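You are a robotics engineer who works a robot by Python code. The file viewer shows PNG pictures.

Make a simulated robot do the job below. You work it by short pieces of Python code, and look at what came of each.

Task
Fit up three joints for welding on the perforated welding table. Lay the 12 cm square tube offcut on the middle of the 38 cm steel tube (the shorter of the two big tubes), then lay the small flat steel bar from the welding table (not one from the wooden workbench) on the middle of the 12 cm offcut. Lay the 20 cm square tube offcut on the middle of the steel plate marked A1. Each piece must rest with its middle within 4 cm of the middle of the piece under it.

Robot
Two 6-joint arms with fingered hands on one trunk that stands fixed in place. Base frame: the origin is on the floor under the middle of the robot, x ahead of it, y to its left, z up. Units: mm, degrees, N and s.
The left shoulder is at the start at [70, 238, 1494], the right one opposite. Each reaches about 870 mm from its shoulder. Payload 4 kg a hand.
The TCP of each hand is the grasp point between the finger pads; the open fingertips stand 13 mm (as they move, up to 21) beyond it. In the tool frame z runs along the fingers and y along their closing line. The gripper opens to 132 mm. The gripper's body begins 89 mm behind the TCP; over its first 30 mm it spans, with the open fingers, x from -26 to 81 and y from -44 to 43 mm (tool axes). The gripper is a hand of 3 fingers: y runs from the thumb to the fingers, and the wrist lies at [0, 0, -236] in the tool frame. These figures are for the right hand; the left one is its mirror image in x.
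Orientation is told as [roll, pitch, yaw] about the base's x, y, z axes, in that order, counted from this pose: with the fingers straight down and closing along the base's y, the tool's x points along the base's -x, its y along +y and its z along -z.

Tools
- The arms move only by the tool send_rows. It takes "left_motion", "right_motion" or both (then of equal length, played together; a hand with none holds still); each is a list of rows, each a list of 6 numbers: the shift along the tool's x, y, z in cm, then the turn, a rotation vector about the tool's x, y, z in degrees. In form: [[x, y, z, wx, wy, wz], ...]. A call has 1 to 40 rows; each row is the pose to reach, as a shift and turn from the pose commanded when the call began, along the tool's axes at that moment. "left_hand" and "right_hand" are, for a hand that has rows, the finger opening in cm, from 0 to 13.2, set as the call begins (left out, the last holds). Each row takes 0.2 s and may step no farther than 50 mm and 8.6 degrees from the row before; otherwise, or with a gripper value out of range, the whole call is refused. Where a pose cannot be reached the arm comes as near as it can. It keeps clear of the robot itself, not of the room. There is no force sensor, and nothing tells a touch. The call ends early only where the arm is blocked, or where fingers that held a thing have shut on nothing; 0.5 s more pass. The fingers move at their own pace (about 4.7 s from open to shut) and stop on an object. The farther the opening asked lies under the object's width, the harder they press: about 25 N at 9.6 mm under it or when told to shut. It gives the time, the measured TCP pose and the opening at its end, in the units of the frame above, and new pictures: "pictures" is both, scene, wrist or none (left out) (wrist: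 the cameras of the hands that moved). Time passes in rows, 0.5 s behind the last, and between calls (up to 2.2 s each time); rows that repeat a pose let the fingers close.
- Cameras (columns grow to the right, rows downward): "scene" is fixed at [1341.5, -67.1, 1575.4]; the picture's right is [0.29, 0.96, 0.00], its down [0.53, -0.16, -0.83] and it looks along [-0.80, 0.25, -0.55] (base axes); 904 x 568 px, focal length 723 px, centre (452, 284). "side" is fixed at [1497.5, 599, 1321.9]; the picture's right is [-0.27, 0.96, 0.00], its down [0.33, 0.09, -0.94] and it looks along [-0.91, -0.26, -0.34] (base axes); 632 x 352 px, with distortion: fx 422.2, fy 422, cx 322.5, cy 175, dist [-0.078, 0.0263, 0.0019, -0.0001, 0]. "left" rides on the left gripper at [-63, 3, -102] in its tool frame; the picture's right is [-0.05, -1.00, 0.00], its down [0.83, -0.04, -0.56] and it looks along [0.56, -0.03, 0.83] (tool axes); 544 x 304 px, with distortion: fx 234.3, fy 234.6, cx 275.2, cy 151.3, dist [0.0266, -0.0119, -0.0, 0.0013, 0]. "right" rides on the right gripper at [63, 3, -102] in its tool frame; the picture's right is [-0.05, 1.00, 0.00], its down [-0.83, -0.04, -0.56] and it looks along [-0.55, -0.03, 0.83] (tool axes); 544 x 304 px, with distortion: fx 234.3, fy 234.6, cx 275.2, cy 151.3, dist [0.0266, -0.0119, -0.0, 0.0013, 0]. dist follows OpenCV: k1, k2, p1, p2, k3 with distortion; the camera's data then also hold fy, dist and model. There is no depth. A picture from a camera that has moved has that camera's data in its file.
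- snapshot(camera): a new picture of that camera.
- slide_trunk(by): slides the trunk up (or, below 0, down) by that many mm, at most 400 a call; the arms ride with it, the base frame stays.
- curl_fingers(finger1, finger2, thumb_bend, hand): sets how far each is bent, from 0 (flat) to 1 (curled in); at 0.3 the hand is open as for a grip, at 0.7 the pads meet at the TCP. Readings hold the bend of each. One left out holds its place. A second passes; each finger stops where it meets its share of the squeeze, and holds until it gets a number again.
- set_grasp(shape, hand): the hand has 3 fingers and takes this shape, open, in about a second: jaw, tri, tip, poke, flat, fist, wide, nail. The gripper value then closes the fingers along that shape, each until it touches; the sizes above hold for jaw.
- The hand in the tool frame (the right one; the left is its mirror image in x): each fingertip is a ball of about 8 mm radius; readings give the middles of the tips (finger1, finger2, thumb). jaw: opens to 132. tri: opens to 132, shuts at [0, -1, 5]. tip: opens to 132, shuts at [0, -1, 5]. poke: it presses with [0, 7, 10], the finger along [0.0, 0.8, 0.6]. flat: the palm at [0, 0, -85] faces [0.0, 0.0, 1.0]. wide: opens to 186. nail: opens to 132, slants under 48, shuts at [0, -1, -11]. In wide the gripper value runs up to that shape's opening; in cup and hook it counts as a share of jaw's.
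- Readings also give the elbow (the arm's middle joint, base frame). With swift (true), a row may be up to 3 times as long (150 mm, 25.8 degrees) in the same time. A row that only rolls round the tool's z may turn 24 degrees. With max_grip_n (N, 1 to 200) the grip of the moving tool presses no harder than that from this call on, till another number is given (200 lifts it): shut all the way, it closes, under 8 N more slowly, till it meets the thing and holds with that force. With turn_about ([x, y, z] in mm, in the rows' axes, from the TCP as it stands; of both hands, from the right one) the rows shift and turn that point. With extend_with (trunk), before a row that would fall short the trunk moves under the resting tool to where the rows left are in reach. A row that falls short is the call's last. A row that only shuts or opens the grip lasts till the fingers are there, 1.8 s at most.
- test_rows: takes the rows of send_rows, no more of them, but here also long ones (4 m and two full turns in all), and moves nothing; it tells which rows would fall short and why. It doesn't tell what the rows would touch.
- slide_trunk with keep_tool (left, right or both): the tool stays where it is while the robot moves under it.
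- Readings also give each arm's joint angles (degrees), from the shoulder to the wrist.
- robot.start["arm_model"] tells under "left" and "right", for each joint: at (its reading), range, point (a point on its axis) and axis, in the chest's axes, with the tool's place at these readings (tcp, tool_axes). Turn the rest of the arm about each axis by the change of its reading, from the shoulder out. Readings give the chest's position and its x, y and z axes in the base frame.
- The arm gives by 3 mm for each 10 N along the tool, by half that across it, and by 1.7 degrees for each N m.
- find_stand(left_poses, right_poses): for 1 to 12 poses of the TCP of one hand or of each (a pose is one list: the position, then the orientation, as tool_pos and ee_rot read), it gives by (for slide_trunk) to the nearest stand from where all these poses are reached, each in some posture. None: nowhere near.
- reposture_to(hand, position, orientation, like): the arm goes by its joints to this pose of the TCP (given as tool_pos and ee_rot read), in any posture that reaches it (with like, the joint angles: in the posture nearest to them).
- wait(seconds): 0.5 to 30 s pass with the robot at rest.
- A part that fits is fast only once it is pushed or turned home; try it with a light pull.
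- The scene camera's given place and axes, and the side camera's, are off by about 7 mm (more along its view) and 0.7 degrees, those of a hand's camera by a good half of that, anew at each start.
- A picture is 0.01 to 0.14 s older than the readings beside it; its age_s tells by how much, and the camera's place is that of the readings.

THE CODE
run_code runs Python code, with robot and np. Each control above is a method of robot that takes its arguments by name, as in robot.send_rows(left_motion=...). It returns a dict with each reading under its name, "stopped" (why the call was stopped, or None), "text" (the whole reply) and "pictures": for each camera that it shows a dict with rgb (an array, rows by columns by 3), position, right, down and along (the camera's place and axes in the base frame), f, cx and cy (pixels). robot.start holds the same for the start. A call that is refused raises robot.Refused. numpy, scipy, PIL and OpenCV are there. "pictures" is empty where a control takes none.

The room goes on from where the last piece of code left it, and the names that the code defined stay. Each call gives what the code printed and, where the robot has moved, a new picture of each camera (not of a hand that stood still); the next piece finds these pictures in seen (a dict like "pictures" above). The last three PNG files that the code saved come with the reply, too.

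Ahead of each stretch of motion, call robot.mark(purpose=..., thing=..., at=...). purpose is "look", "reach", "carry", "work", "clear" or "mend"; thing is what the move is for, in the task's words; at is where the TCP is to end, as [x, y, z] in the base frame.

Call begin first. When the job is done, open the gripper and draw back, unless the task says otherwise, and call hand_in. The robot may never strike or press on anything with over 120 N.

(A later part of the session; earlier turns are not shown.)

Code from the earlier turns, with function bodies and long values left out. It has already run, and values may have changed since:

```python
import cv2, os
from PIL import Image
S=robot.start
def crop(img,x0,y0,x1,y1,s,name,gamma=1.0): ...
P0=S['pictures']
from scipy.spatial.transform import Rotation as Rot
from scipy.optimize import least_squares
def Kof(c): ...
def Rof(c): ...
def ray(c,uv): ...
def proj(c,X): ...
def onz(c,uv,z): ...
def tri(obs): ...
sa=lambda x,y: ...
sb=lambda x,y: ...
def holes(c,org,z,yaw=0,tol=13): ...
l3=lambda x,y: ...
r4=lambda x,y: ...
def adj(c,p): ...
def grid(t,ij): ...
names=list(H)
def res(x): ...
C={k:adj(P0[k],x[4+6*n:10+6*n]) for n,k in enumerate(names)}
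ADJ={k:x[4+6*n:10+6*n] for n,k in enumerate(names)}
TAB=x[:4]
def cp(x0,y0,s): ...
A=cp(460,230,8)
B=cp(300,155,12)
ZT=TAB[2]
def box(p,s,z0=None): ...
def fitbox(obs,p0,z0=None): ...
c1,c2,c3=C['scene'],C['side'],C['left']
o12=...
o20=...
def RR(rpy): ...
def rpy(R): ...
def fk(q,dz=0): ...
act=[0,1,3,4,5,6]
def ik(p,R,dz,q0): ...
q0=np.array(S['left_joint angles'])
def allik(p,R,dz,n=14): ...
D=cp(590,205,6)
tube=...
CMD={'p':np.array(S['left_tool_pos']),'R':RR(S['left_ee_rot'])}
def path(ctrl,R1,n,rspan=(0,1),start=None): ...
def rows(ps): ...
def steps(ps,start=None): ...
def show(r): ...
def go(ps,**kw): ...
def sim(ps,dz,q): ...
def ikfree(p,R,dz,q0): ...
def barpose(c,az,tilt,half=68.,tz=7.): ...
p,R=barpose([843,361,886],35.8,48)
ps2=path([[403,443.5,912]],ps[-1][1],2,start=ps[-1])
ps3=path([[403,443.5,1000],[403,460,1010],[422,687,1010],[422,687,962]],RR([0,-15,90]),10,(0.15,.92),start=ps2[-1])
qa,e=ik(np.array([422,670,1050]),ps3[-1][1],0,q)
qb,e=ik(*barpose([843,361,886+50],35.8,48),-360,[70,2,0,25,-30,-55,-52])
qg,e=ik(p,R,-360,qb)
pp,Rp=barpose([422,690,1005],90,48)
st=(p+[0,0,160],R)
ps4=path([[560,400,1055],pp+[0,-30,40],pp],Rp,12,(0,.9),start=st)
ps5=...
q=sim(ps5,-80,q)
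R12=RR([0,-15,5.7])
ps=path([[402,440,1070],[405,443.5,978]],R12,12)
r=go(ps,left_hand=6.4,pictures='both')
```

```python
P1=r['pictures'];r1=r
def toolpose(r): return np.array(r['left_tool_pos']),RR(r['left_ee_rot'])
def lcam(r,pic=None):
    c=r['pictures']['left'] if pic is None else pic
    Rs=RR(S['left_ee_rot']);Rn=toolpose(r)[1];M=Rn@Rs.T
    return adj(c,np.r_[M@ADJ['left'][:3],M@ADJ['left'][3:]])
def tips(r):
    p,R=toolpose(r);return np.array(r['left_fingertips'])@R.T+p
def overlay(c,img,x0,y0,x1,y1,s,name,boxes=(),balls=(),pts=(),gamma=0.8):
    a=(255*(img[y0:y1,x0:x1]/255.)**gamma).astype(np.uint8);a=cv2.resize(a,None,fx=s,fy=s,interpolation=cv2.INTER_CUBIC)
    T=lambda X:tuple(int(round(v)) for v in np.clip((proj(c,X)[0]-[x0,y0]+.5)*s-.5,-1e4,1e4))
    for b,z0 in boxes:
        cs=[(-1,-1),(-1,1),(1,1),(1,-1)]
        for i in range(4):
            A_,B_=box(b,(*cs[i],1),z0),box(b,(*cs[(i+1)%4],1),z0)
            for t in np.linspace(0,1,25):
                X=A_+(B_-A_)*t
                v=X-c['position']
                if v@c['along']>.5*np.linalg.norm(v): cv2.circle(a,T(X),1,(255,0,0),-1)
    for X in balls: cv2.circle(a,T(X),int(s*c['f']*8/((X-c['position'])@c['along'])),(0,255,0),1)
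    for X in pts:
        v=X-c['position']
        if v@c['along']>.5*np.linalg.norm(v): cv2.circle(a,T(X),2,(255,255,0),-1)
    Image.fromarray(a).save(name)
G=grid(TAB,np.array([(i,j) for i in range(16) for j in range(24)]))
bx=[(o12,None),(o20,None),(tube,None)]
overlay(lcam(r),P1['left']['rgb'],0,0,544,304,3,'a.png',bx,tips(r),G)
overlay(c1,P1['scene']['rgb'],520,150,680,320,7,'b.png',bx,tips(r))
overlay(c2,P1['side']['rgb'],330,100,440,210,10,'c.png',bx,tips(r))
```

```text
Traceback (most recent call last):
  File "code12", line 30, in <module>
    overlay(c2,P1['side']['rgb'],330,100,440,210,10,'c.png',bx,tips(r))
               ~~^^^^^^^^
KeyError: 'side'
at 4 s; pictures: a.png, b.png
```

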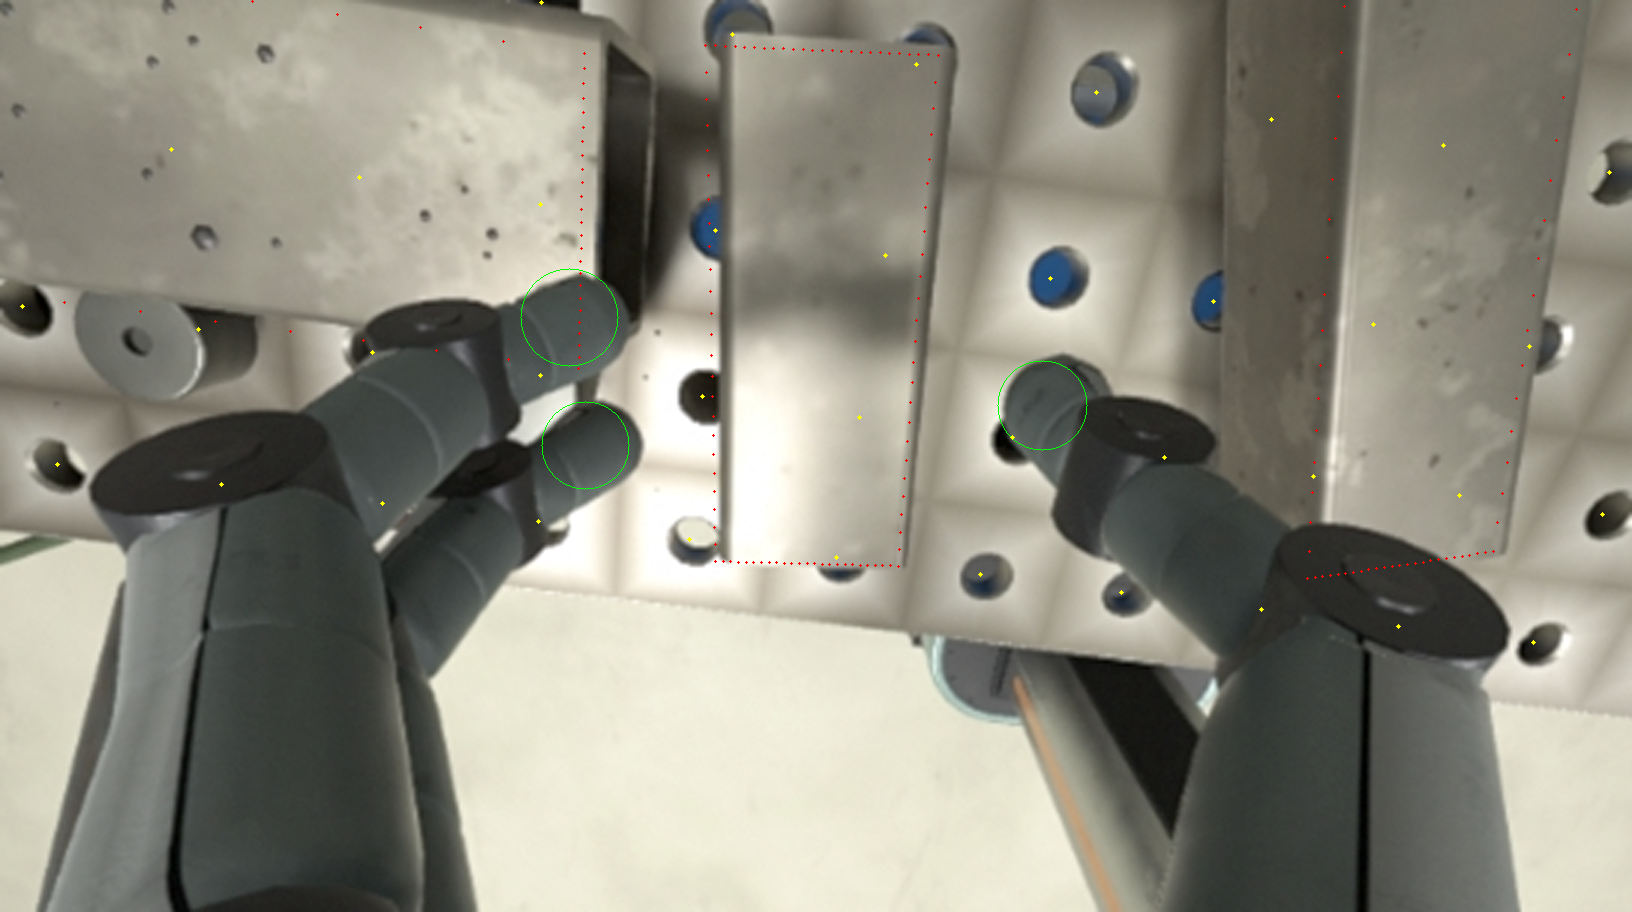

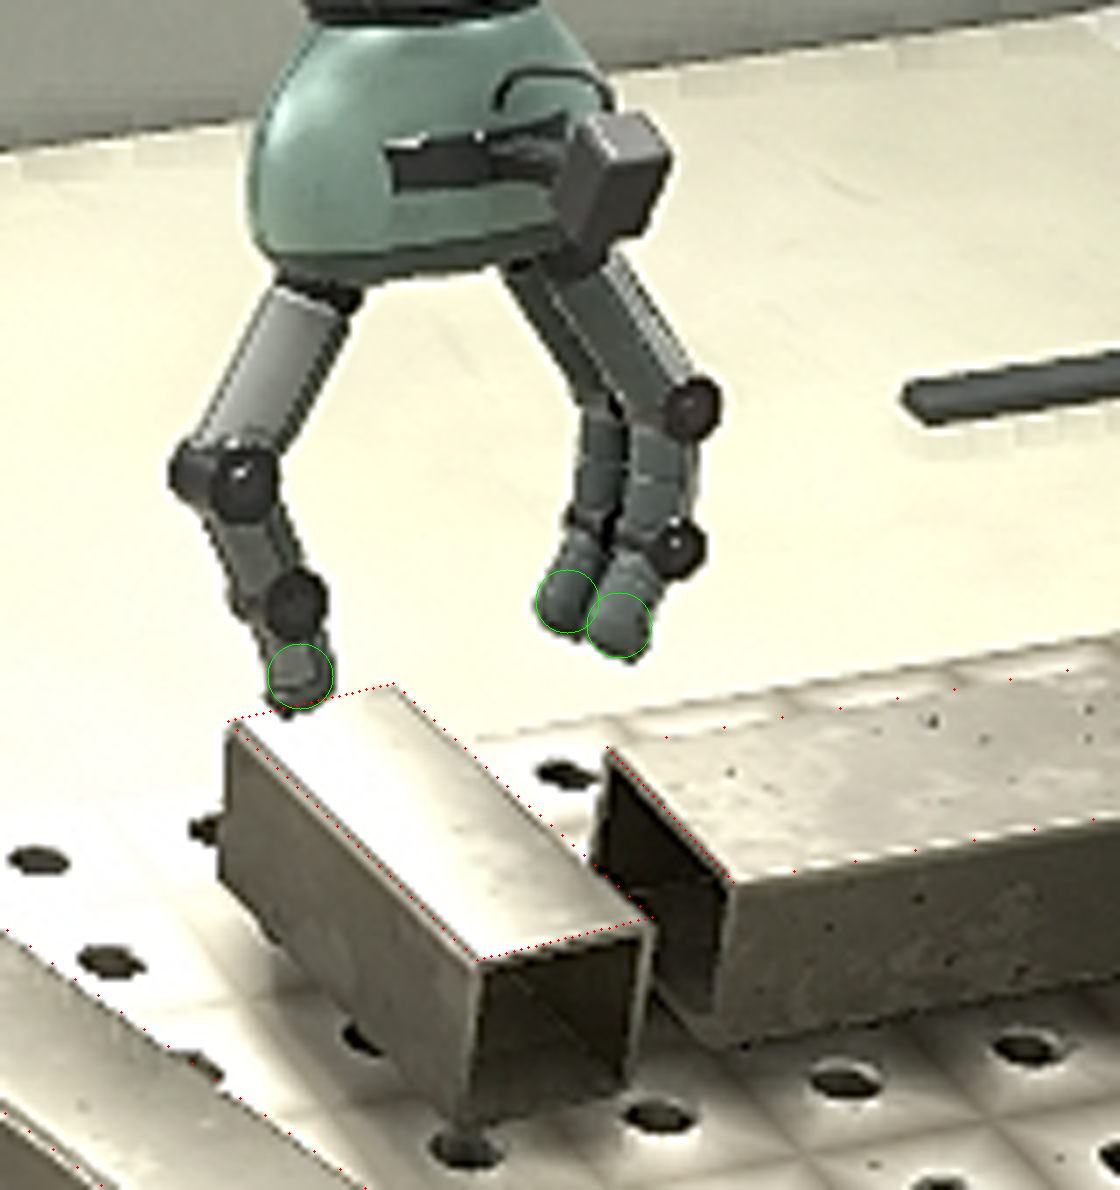

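```python
P1=dict(seen)
def lcam(r,p=None,pic=None):
    c=r['pictures']['left'] if pic is None else pic
    p=ADJ['left'] if p is None else p
    M=toolpose(r)[1]@RR(S['left_ee_rot']).T
    return adj(c,np.r_[M@p[:3],M@p[3:]])
def assign(c,uvs):
    o=[]
    for uv in uvs:
        X=onz(c,uv,TAB[2]);ij=np.round((Rot.from_euler('z',-TAB[3],degrees=True).apply(X-TAB[:3]))[:2]/50);o.append((*ij,*uv))
    return np.array(o)
VIEWS=[dict(r=r1,h=assign(lcam(r1),[l3(*p) for p in [(1104,89),(1058,277),(986,576),(1126,594),(1543,643),(1610,514),(694,541),(58,465),(22,307)]]),tips=[(0,l3(580,321)),(1,l3(597,445)),(2,l3(1049,404))])]
EXT=[('scene',r1,0,cp(520,150,7)(619,626)),('scene',r1,1,cp(520,150,7)(566,603)),('scene',r1,2,cp(520,150,7)(302,677))]
def bundle():
    global TAB,ADJ,C,c1,c2,c3,ZT,VC
    def res2(x):
        r=[res(x[:28])]
        pl_=x[16:22]
        for n,v in enumerate(VIEWS):
            d=x[28+6*n:34+6*n];c=lcam(v['r'],pl_)
            for i,uv in v['tips']: r.append((proj(c,tips(v['r'])[i])[0]-uv)/1.3)
            if len(v['h']): r.append((proj(adj(c,d),grid(x[:4],v['h'][:,:2]))-v['h'][:,2:]).ravel()/.5)
            r+= [d[:3]/.6,d[3:]/.12]
        for k,rr,i,uv in EXT:
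            n=names.index(k);r.append((proj(adj(P0[k],x[4+6*n:10+6*n]),tips(rr)[i])[0]-uv)/.9)
        return np.concatenate(r)
    f=least_squares(res2,np.r_[TAB,np.concatenate([ADJ[k] for k in names]),np.zeros(6*len(VIEWS))]);x=f.x
    TAB=x[:4];ZT=TAB[2];ADJ={k:x[4+6*n:10+6*n] for n,k in enumerate(names)};C={k:adj(P0[k],ADJ[k]) for k in names};c1,c2,c3=C['scene'],C['side'],C['left']
    VC=[adj(lcam(v['r']),x[28+6*n:34+6*n]) for n,v in enumerate(VIEWS)]
    print('TAB',np.round(TAB,2).tolist(),np.sqrt(np.diag(np.linalg.inv(f.jac.T@f.jac)))[:4],'left',ADJ['left'],'res',np.abs(f.fun[len(res(x[:28])):]).max())
bundle()
cw=VC[0]
o12=fitbox([(c1,(-1,-1,1),A(742,185)),(c1,(-1,1,1),A(930,140)),(c1,(1,-1,1),A(1020,460)),(c1,(1,1,1),A(1222,408)),(c1,(1,-1,0),A(1005,655)),(c1,(1,1,0),A(1203,603)),(c1,(-1,-1,0),A(728,368)),
 (c2,(1,-1,1),B(790,340)),(c2,(1,1,1),B(1015,350)),(c2,(1,1,0),B(997,553)),(cw,(1,1,1),l3(720,33)),(cw,(1,-1,1),l3(956,45)),(cw,(-1,1,1),l3(720,562)),(cw,(-1,-1,1),l3(909,567))],o12)
for a,b in [(A(1176,212),None),(A(1318,368),l3(606,17))]:
    if b: print('tube corner',tri([(c1,a),(cw,b)]))
print('tube end',onz(cw,l3(606,60),ZT+51),onz(cw,l3(600,270),ZT+51),onz(cw,l3(656,78),ZT),'tube side',onz(cw,l3(0,279),ZT+51),onz(cw,l3(350,322),ZT+51),onz(cw,l3(500,4),ZT+51))
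E=cp(520,150,7)
p_,R_=toolpose(r1)
for nm,a,b in [('f1 distal',E(678,548),l3(432,322)),('f1 mid',E(692,408),l3(207,460)),('th distal',E(299,603),l3(1150,432))]:
    X,e=tri([(c1,a),(cw,b)]);print(nm,X,R_.T@(X-p_),e)
print(tips(r1))
```

```text
TAB [323.78, 126.12, 878.54, -0.28] [0.9 0.5 0.8 0.1] left [-3.   0.1 -2.  -0.4  0.1 -0.7] res 1.7239966430479197
[407.6 443.4   5.2 119.5  48.4  50.3] res 0.9959236974318628
tube corner (array([463.7, 494. , 934.4]), [0.2651295713066443, 0.2651295713067254])
tube end [456.9 494.9 929.5] [415.3 495.1 929.5] [461.7 496.  878.5] tube side [395.6 625.4 929.5] [396.1 550.4 929.5] [463.8 515.9 929.5]
f1 distal [413.3 497.5 997.4] [-19.7  52.1 -12.9] [0.04227158145219805, 0.042271581452180795]
f1 mid [ 404.9  501.4 1030.1] [-20.3  56.9 -46.5] [0.16198259097349338, 0.16198259097328557]
th distal [411.8 399.3 998.4] [ -9.  -45.5 -17.1] [0.8826669107378893, 0.8826669107377958]
[[412.7 484.1 977.9]
 [389.  482.7 972. ]
 [407.8 403.4 974.6]]
at 4 s; pictures: none, as the robot has not moved
```

```python
tube=fitbox([(c1,(-1,1,1),D(102,311)),(c1,(-1,-1,1),D(210,426)),(c1,(-1,-1,0),D(194,570)),(c1,(1,-1,1),D(1378,226)),(c1,(1,1,1),D(1228,123)),(c2,(1,-1,1),sb(1474,178)),(c2,(1,-1,0),sb(1466,227)),(c2,(1,1,1),sb(1459,147)),(c2,(-1,1,1),B(1143,237)),(c2,(-1,-1,1),B(1110,340)),(c2,(-1,-1,0),B(1108,545)),(cw,(-1,-1,1),l3(606,17)),(cw,(-1,-1,0),l3(656,74))],tube)
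R12=RR([14,-15,5.3])
tp=np.array(r1['left_fingertips'])@R12.T
u=np.array([np.cos(np.radians(5.3)),np.sin(np.radians(5.3)),0]);v=np.array([-u[1],u[0],0])
mid=(tp[0]+tp[1])/4+tp[2]/2
g=np.array([*o12[:2],0])-u*(mid@u)+v*(24.7+8+2.6-(tp[:2]@v).mean());g[2]=920.5-tp[0,2]
print(g,g+tp)
off=toolpose(r1)[0]-CMD['p']
g12=g-off
ps=path([g12+[0,0,45],g12],R12,9,(0,.5))
print(steps(ps), robot.test_rows(left_motion=np.array(rows(ps)).tolist())['text'])
sim(ps[-1:],0,r1['left_joint angles'])
r=go(ps,pictures='both')
overlay(lcam(r),r['pictures']['left']['rgb'],0,0,544,304,3,'a.png',[(o12,None),(tube,None)],tips(r),G)
overlay(c1,r['pictures']['scene']['rgb'],520,190,680,320,8,'b.png',[],tips(r))
print(tips(r))
```

```text
[429.4 689.1  90.3 388.   65.6  54. ] res 3.442900880284583
[406.6 439.3 913.2] [[414.3 479.1 920.5]
 [390.6 477.8 914.8]
 [413.5 401.1 898.8]]
(np.float64(11.626211541943544), np.float64(4.536882928266275)) left hand would fall short: row 5, 6, 7, 8, 9 (row 5: joint 4 at its end (1 is at the shoulder); short by 13.0 mm and 3.0 degrees; another posture of the arm reaches the last pose; with extend_with the robot looks for a place from which the rows are in reach)
left fingertips at the last pose, as now bent (base frame): [[414.0, 478.0, 921.0], [391.0, 476.0, 914.0], [414.0, 400.0, 900.0]]
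[408.7 438.6 911.5] [ -11.4   29.3    0.    93.3 -164.    68.7  -78.3] e21.3 [  43.5  393.5 1213.4]
stopped None | cmd [408.7 438.6 911.5] [ 14.  -15.    5.3]
   clock 4.9
   left_tool_pos [405.7, 438.7, 952.7]
   left_ee_rot [11.5, -15.1, 5.4]
   left_gripper_width 63.3
   left_fingertips [[-12.8, 38.7, 5.4], [11.6, 39.7, 5.0], [0.5, -41.1, 5.0]]
   left_joint angles [-13.6, 31.7, 0.0, 102.0, -164.0, 74.6, -74.4]
   left_elbow [35.7, 407.7, 1222.3]
   chest position [3.2, 0.4, 1493.3]
[[413.7 478.6 958.4]
 [390.  477.3 952.6]
 [412.3 399.9 939.9]]
at 5 s; pictures: scene, left, side, a.png, b.png
```

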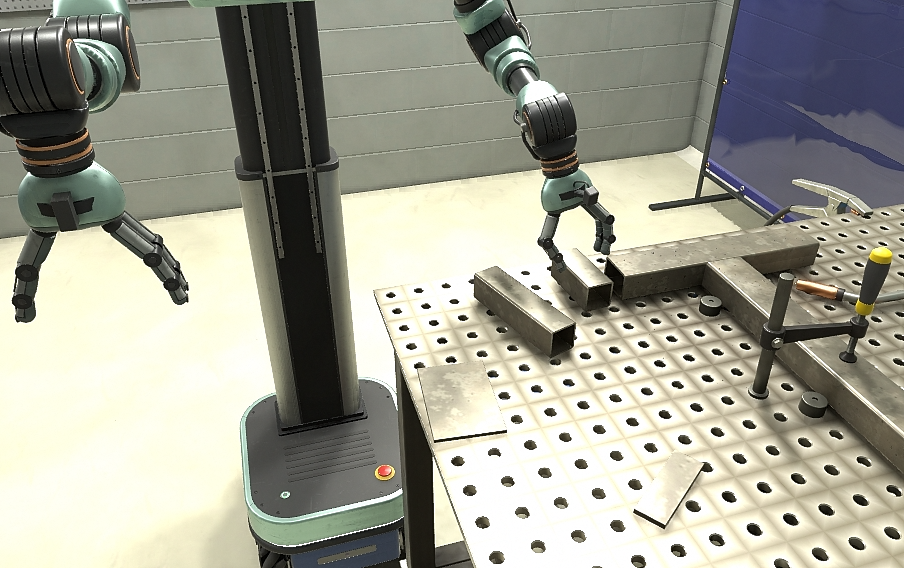

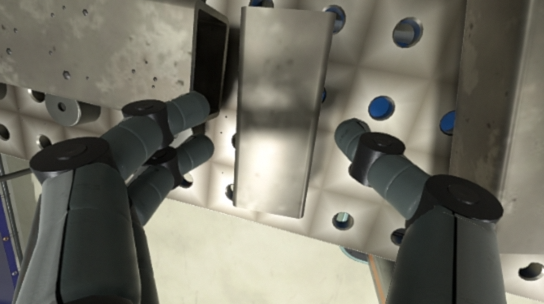

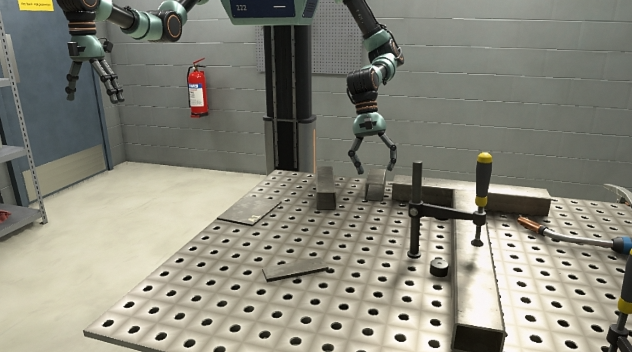

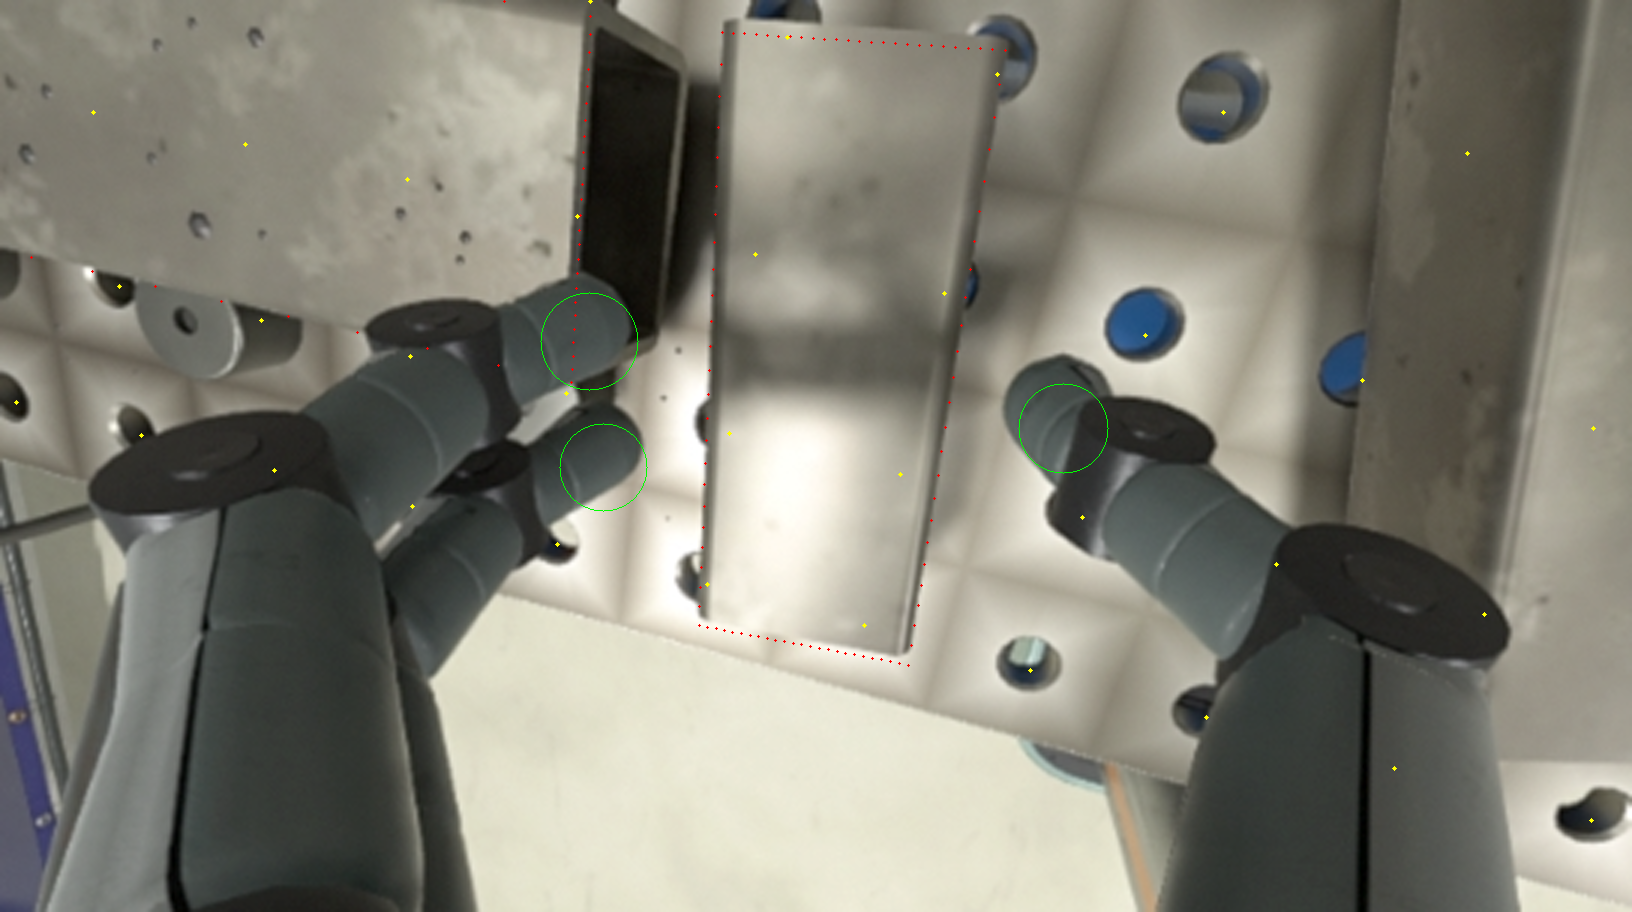

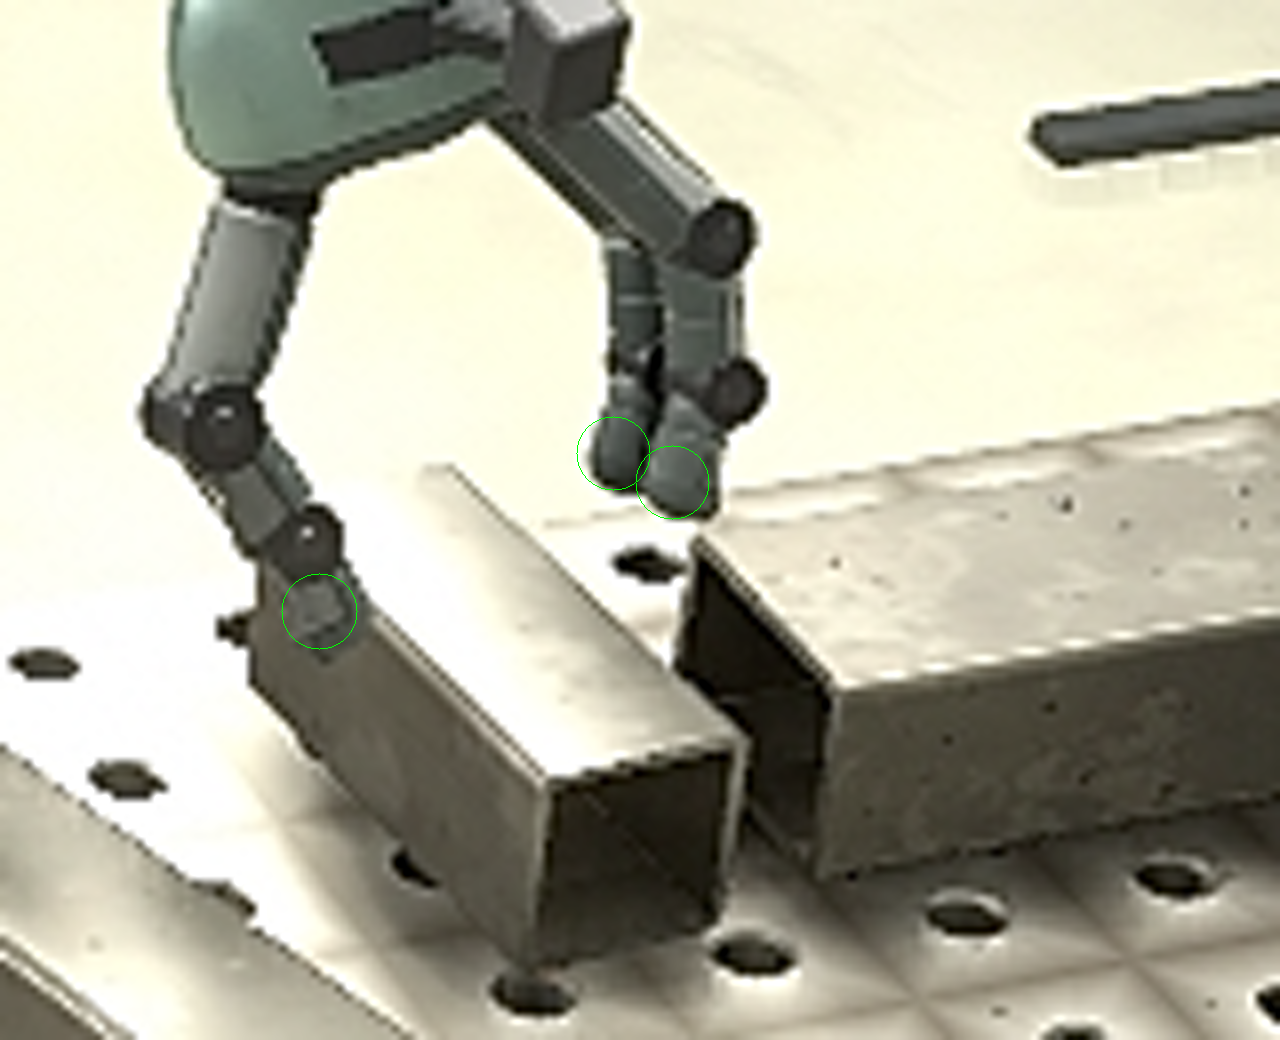

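```python
r2=r
print(r['text'])
print(robot.test_rows(left_motion=[[0,0,0,0,0,0]])['text'])
sn=robot.snapshot(camera='left');print(sn['text'])
def mount(r,c):
    p,R=toolpose(r);return R.T@(c['position']-p),np.round(R.T@c['along'],4).tolist(),np.round(R.T@c['right'],4).tolist()
print(mount(S,P0['left']));print(mount(r1,r1['pictures']['left']));print(mount(r1,P1['left']));print(mount(r2,r2['pictures']['left']));print(mount(r2,seen['left']));print(mount(r2,sn['pictures']['left']))
```

```text
clock: 4.9
left_tool_pos: [405.7, 438.7, 952.7]
left_ee_rot: [11.5, -15.1, 5.4]
left_gripper_width: 63.3
left_shape: jaw
left_bend: [0.51, 0.51, 0.51]
left_fingertips: [[-12.8, 38.7, 5.4], [11.6, 39.7, 5.0], [0.5, -41.1, 5.0]]
left_joint angles: [-13.6, 31.7, 0.0, 102.0, -164.0, 74.6, -74.4]
left_elbow: [35.7, 407.7, 1222.3]
left hand out of reach, approached as far as the arm can: row 5 (row 5: joint 4 at its end (1 is at the shoulder); short by 11.0 mm and 3.0 degrees)
right_tool_pos: [657.5, -237.4, 1160.4]
right_ee_rot: [-0.1, 0.0, -0.1]
right_gripper_width: 132.0
right_shape: jaw
right_bend: [0.3, 0.3, 0.3]
right_fingertips: [[12.2, 73.7, 5.0], [-11.8, 73.7, 4.5], [0.5, -75.3, 4.3]]
right_joint angles: [53.3, -0.1, 0.0, 55.1, -0.1, -108.4, -90.0]
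right_elbow: [344.7, -236.8, 1327.4]
left joints allow a turn about the tool's z of: [90.0, -240.0]
trunk travel left (down, up): [-940.0, 0.0]
chest position: [3.2, 0.4, 1493.3]
chest axes: [[1.0, 0.0, -0.0026], [0.0, 1.0, -0.0005], [0.0026, 0.0005, 1.0]]
every row is in reach
left fingertips at the last pose, as now bent (base frame): [[414.0, 480.0, 958.0], [391.0, 478.0, 952.0], [413.0, 401.0, 940.0]]
taken
(array([ -63.5,    2.7, -102.9]), [0.5558, -0.0284, 0.8308], [-0.049, -0.9989, -0.0015])
(array([ -62.6,    1.1, -104.1]), [0.5559, -0.0292, 0.8308], [-0.0488, -0.9988, -0.0025])
(array([ -62.6,    1.1, -104.1]), [0.5559, -0.0292, 0.8308], [-0.0488, -0.9988, -0.0025])
(array([ -65.2,    3.1, -100.9]), [0.5554, -0.0297, 0.831], [-0.0524, -0.9987, -0.0007])
(array([ -65.2,    3.1, -100.9]), [0.5554, -0.0297, 0.831], [-0.0524, -0.9987, -0.0007])
(array([ -65.2,    3.1, -100.9]), [0.5554, -0.0297, 0.831], [-0.0524, -0.9987, -0.0007])
at 5 s; pictures: scene, side
```

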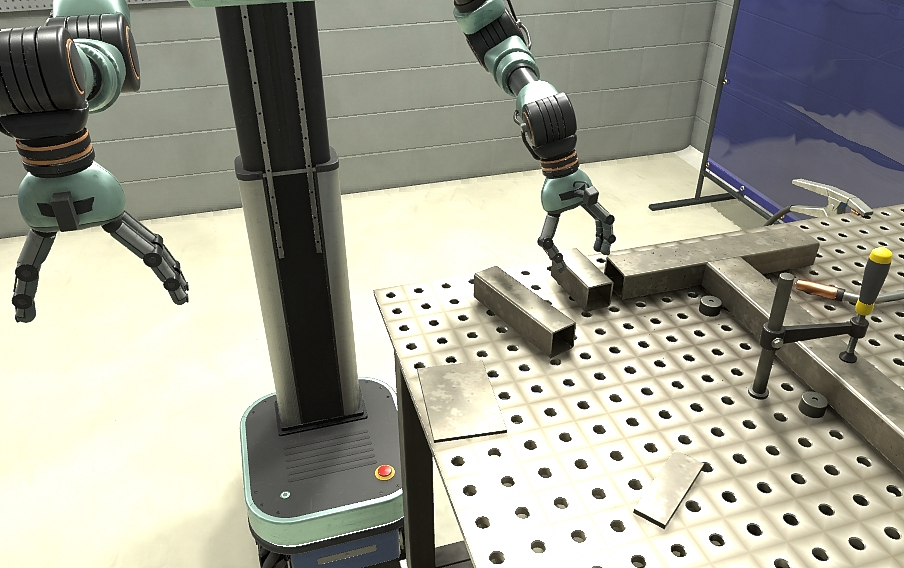

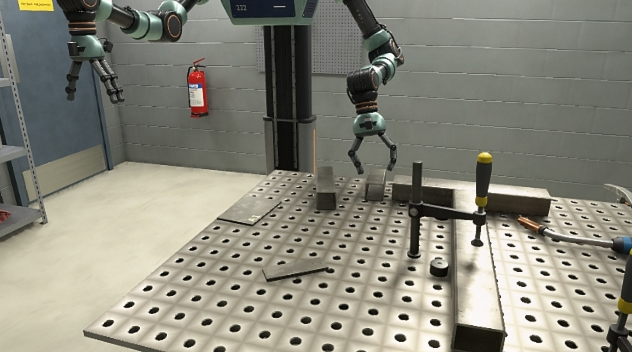

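```python
import re
def sync(r):
    t=robot.test_rows(left_motion=[[0,0,0,0,0,0]])['text']
    T=np.array(eval(re.search(r'base frame\): (\[\[.*\]\])',t).group(1)))
    R=toolpose(r)[1]
    return (T-np.array(r['left_fingertips'])@R.T).mean(0),R
def go(ps,force=False,**kw):
    rw=np.array(rows(ps)).tolist()
    t=robot.test_rows(left_motion=rw)['text']
    if 'every row is in reach' not in t and not force: raise RuntimeError(t)
    r=robot.send_rows(left_motion=rw,**kw)
    CMD['p'],CMD['R']=np.array(ps[-1][0]),ps[-1][1]
    show(r)
    for l in r['text'].split('\n'):
        if not re.match(r'(left_|right_|clock|chest|trunk)',l): print('  *',l)
    print('   sync',sync(r)[0]);return r
robot.mark(purpose='reach',thing='12 cm square tube offcut',at=[406,439,915])
r=robot.slide_trunk(by=-37)
CMD['p'],CMD['R']=sync(r);show(r);print(tips(r))
r['pictures']={k:robot.snapshot(camera=k)['pictures'][k] for k in('left','scene','side')}
crop(r['pictures']['left']['rgb'],100,0,444,240,4,'a.png',.7)
overlay(c1,r['pictures']['scene']['rgb'],520,190,680,320,8,'b.png',[],tips(r))
overlay(c2,r['pictures']['side']['rgb'],340,130,430,210,12,'c.png',[],tips(r))
```

```text
stopped None | cmd [406.  439.8 915.7] [ 11.5 -15.2   5.4]
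   clock 6.0
   left_tool_pos [405.9, 439.9, 916.4]
   left_ee_rot [11.5, -15.2, 5.4]
   left_gripper_width 63.0
   left_fingertips [[-12.8, 38.7, 5.4], [11.6, 39.7, 5.0], [0.5, -41.1, 5.0]]
   left_joint angles [-13.8, 31.7, 0.0, 102.1, -164.1, 74.5, -74.3]
   left_elbow [33.7, 405.3, 1185.2]
   chest position [3.1, 0.2, 1457.6]
[[413.9 479.8 922.1]
 [390.2 478.5 916.3]
 [412.5 401.1 903.6]]
at 6 s; pictures: scene, right, left, side, a.png, b.png, c.png
```

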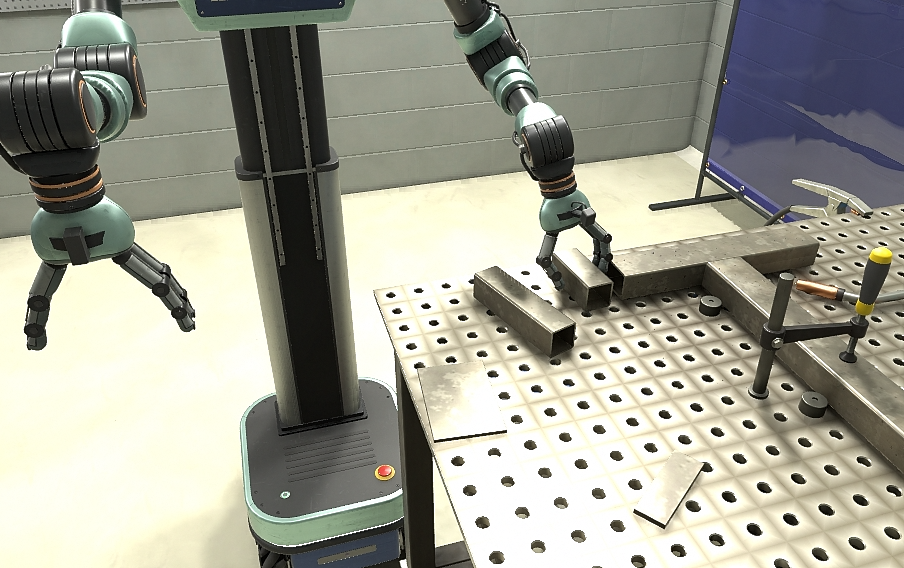

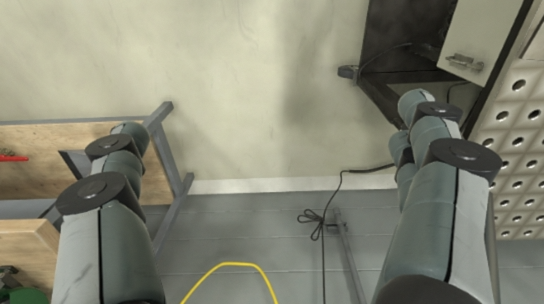

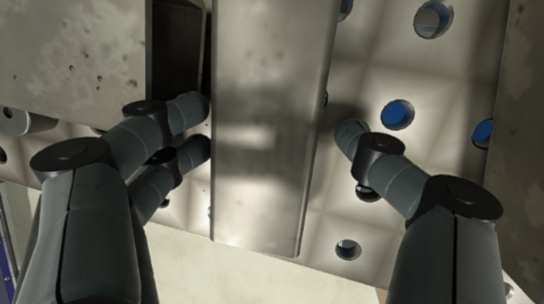

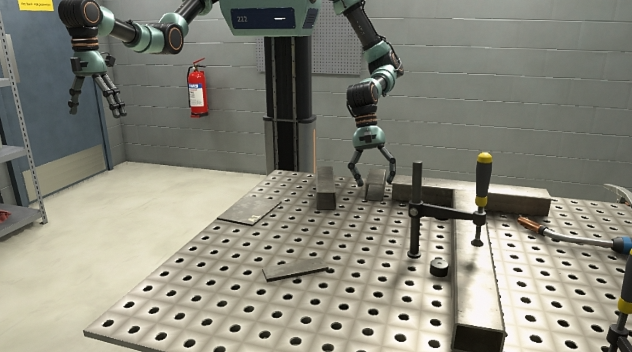

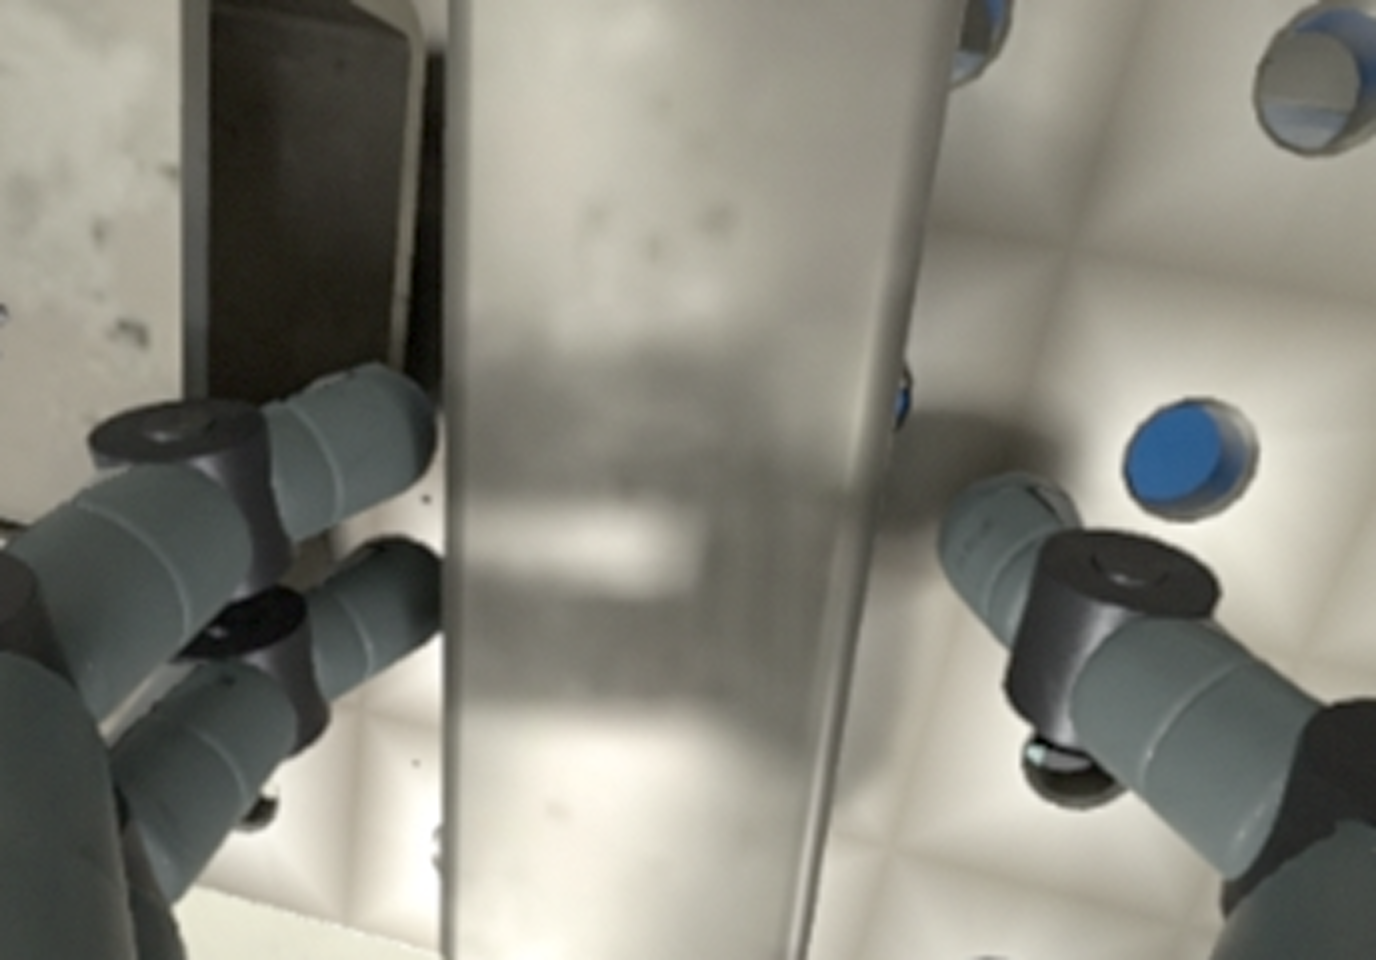

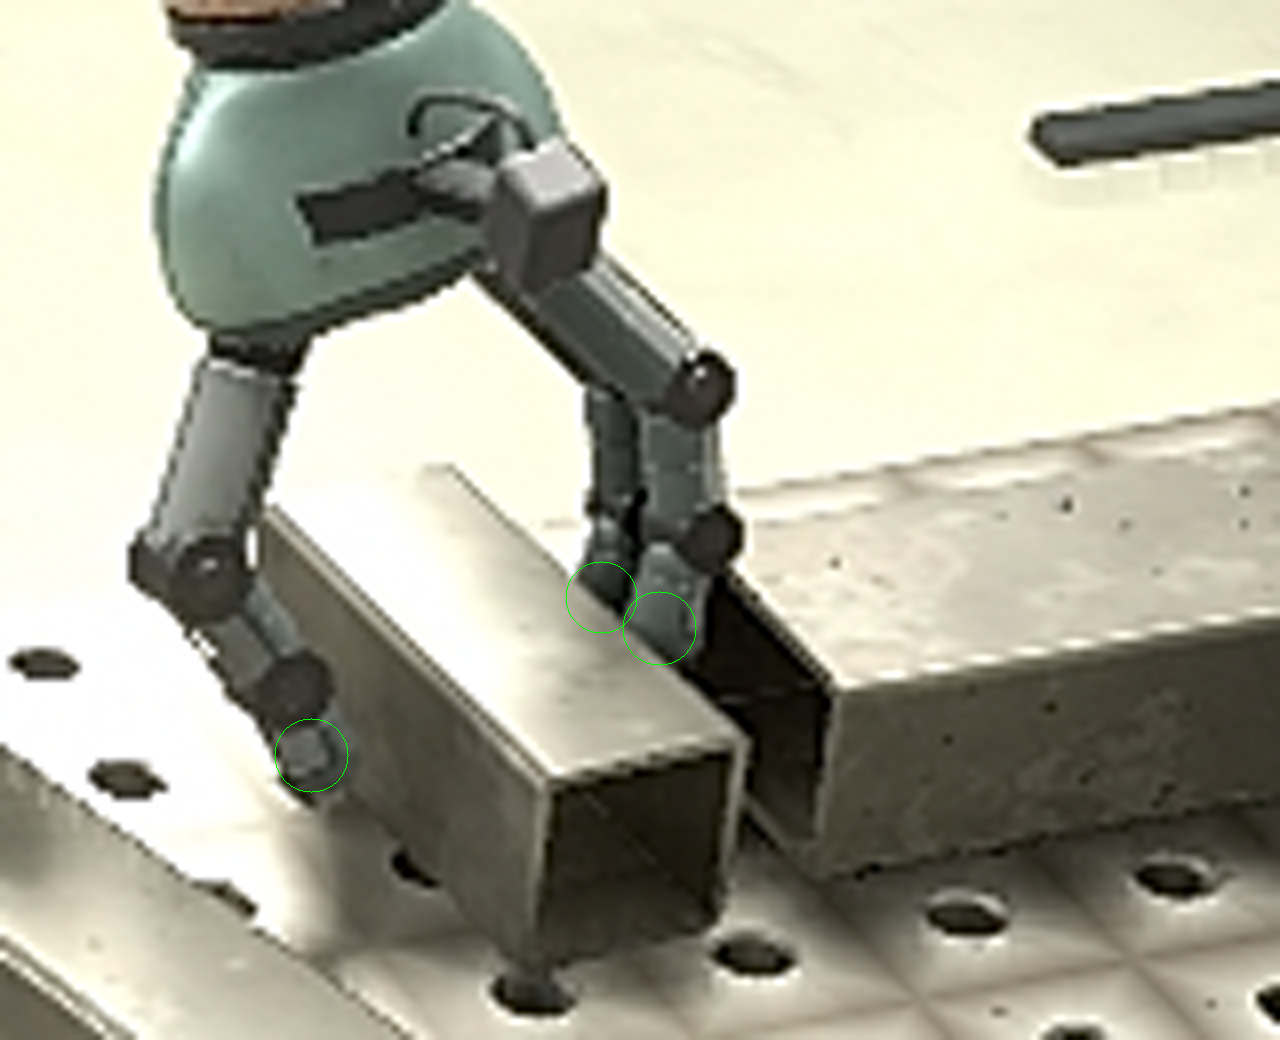

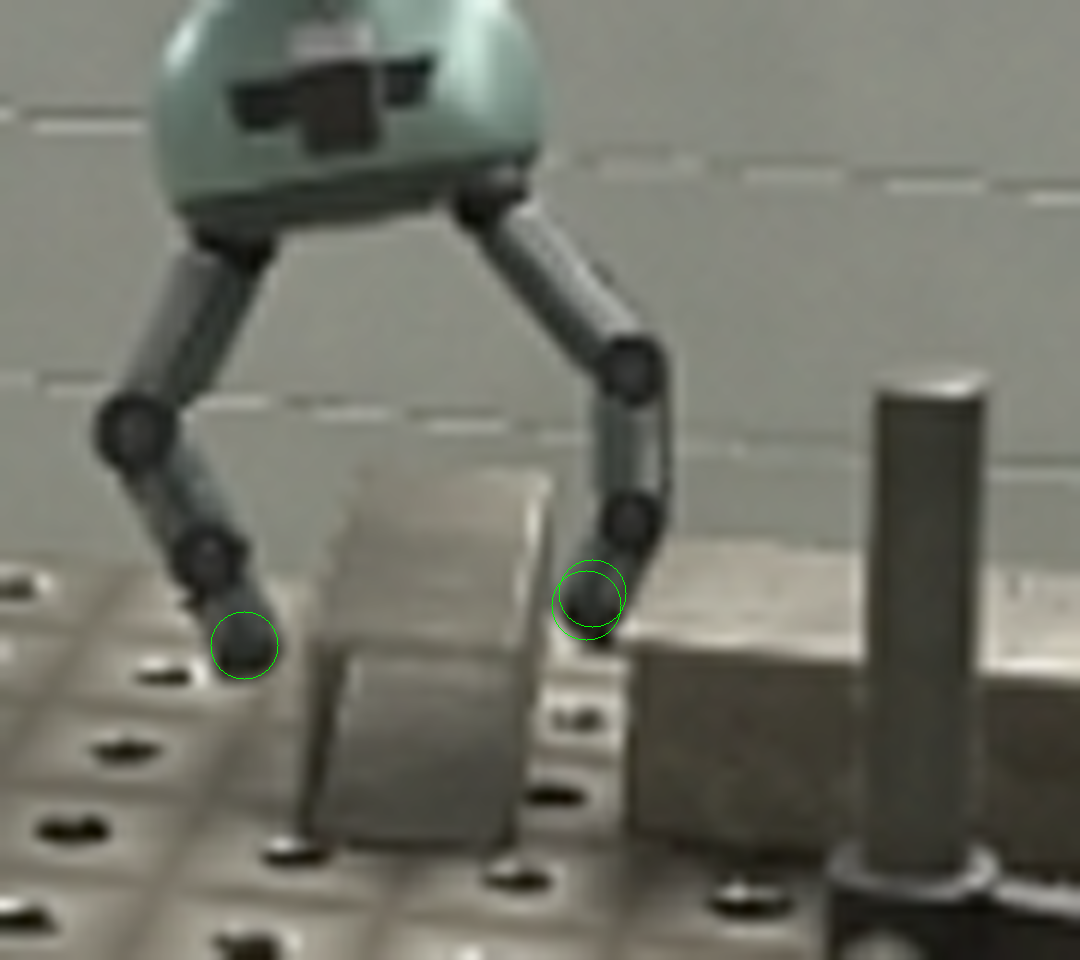

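```python
r3=r
ps=path([CMD['p']+[-0.3,3,-0.5]],CMD['R'],3);ps+=[ps[-1]]*2
robot.mark(purpose='reach',thing='12 cm square tube offcut',at=ps[-1][0].tolist())
r=go(ps,left_hand=0,pictures='both');r4=r
print(tips(r))
R12=CMD['R'];g12=CMD['p'].copy()
Rz=Rot.from_euler('z',90.3-5.3,degrees=True).as_matrix()
p12=np.array([429.5,689,932.5])+Rz@(g12-[407.6,443.4,878.5]);print('place',p12)
ps=path([g12+[0,0,90],g12+[0,25,100],p12+[0,-10,55],p12+[0,0,12]],Rz@R12,24,(0.13,.97))
print(steps(ps));q=sim(ps[::3]+[ps[-1],(p12,Rz@R12)],-36,r['left_joint angles'])
print(robot.test_rows(left_motion=np.array(rows(ps+[(p12,Rz@R12)])).tolist())['text'])
```

```text
stopped None | cmd [405.7 442.8 915.2] [ 11.5 -15.2   5.4]
   clock 7.9
   left_tool_pos [407.0, 443.0, 916.3]
   left_ee_rot [11.2, -14.9, 5.5]
   left_gripper_width 45.3
   left_fingertips [[-12.4, 31.4, 5.1], [11.8, 30.5, 4.5], [0.8, -31.1, 4.5]]
   left_joint angles [-13.6, 32.2, 0.0, 101.6, -163.3, 74.1, -74.4]
   left_elbow [34.9, 408.2, 1189.3]
   chest position [3.3, 0.1, 1457.6]
  * left joints allow a turn about the tool's z of: [90.0, -240.0]
   sync [405.8 443.7 914.9]
[[415.6 475.8 920.5]
 [392.3 472.5 914.7]
 [411.7 413.7 906. ]]
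place [430.  687.1 969.2]
(np.float64(22.598041762200047), np.float64(6.604003773038335))
[405.7 442.8 916.7] [ -13.2   32.     0.   101.1 -163.6   74.1  -74.6] e0.0 [  36.6  406.8 1186. ]
[405.7 443.  938.4] [ -13.7   34.9    0.   104.9 -161.4   77.   -72.7] e0.0 [  36.   420.  1194.8]
[405.7 445.7 982.9] [ -12.8   39.6    0.   111.  -158.4   85.   -63. ] e0.0 [  44.   441.2 1210. ]
[ 408.2  485.6 1014.7] [  -8.4   46.     0.   108.8 -153.2   91.6  -46.3] e0.0 [  66.5  467.3 1232.7]
[ 415.5  552.4 1018.8] [  -1.2   48.9    0.    96.1 -150.    93.3  -35.4] e0.0 [  95.   478.5 1246.3]
[ 422.8  615.9 1019.3] [   9.5   48.1    0.    79.1 -151.6   94.5  -29.6] e0.0 [ 134.3  475.4 1251.3]
[ 428.1  664.8 1007.6] [  22.1   45.2    0.    58.7 -157.6   92.   -27.3] e0.0 [ 181.9  464.2 1259.3]
[429.9 685.3 986.8] [  31.4   42.5    0.    42.2 -163.4   86.2  -26.6] e0.0 [ 218.2  453.3 1271.3]
[430.  687.1 981.2] [  32.3   42.1    0.    40.  -164.    84.8  -27.1] e0.3 [ 221.8  451.6 1272.4]
[430.  687.1 969.2] [  32.2   41.6    0.    38.3 -164.    82.7  -27.2] e3.0 [ 222.6  449.5 1270.6]
every row is in reach
left fingertips at the last pose, as now bent (base frame): [[400.0, 699.0, 973.0], [400.0, 676.0, 966.0], [461.0, 690.0, 958.0]]
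at 8 s; pictures: scene, left, side
```

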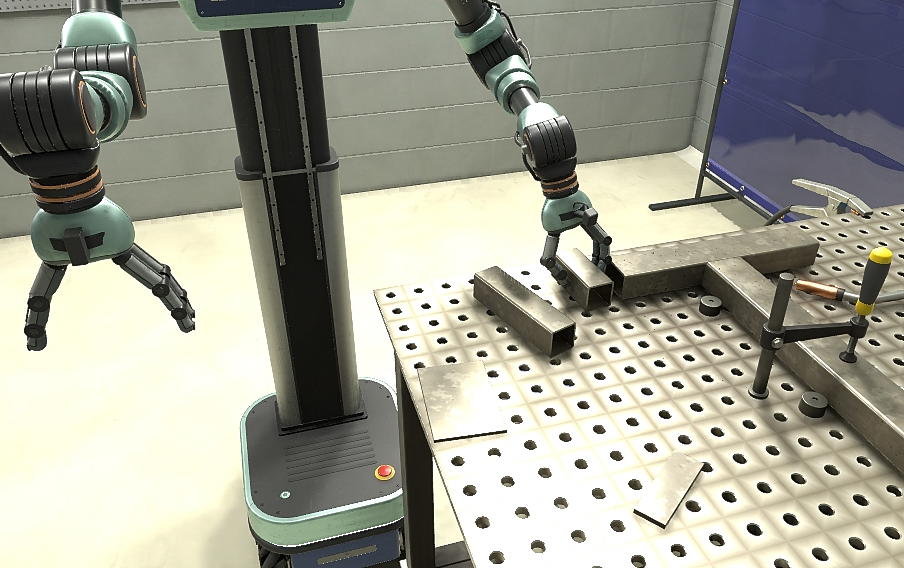

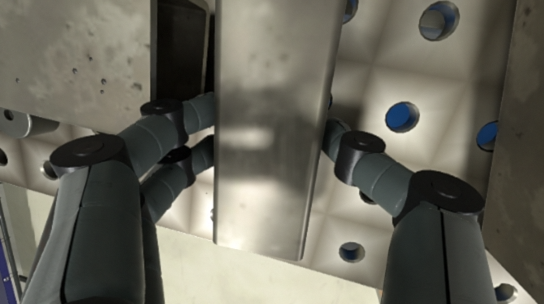

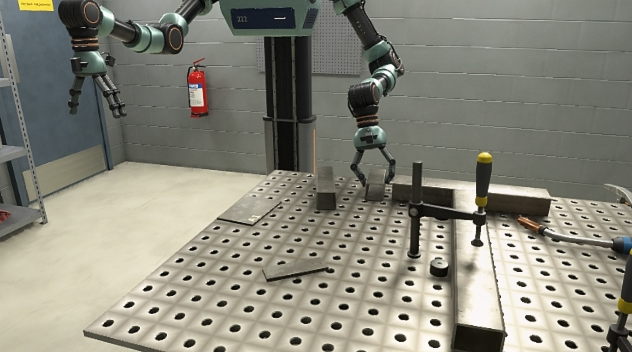

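```python
ps=path([g12+[0,0,85],g12+[0,25,98],p12+[0,-25,52],p12+[0,0,32]],Rz@R12,22,(0.14,.99))
robot.mark(purpose='carry',thing='12 cm square tube offcut',at=p12.tolist())
r=go(ps,pictures='both');r5=r
r['pictures']['side']=robot.snapshot(camera='side')['pictures']['side']
held=[429.5,689,90.3,120,49,50]
overlay(lcam(r),r['pictures']['left']['rgb'],0,0,544,304,3,'a.png',[(held,964.5),(tube,None)],tips(r),G)
overlay(c1,r['pictures']['scene']['rgb'],640,160,820,300,8,'b.png',[(held,964.5),(tube,None)],tips(r))
overlay(c2,r['pictures']['side']['rgb'],410,120,550,220,10,'c.png',[(held,964.5),(tube,None)],tips(r))
```

```text
stopped None | cmd [ 430.   687.1 1001.2] [ 11.5 -15.2  90.4]
   clock 12.7
   left_tool_pos [430.6, 689.0, 999.7]
   left_ee_rot [11.7, -15.2, 90.0]
   left_gripper_width 45.1
   left_fingertips [[-12.4, 31.4, 5.1], [11.8, 30.5, 4.5], [0.8, -31.1, 4.5]]
   left_joint angles [29.4, 44.1, 0.0, 46.9, -161.4, 89.3, -25.8]
   left_elbow [209.3, 461.9, 1271.5]
   chest position [5.3, 2.6, 1458.5]
  * left joints allow a turn about the tool's z of: [140.0, -190.0]
   sync [ 431.3  688.1 1000.1]
at 13 s; pictures: scene, left, side, a.png, b.png, c.png
```

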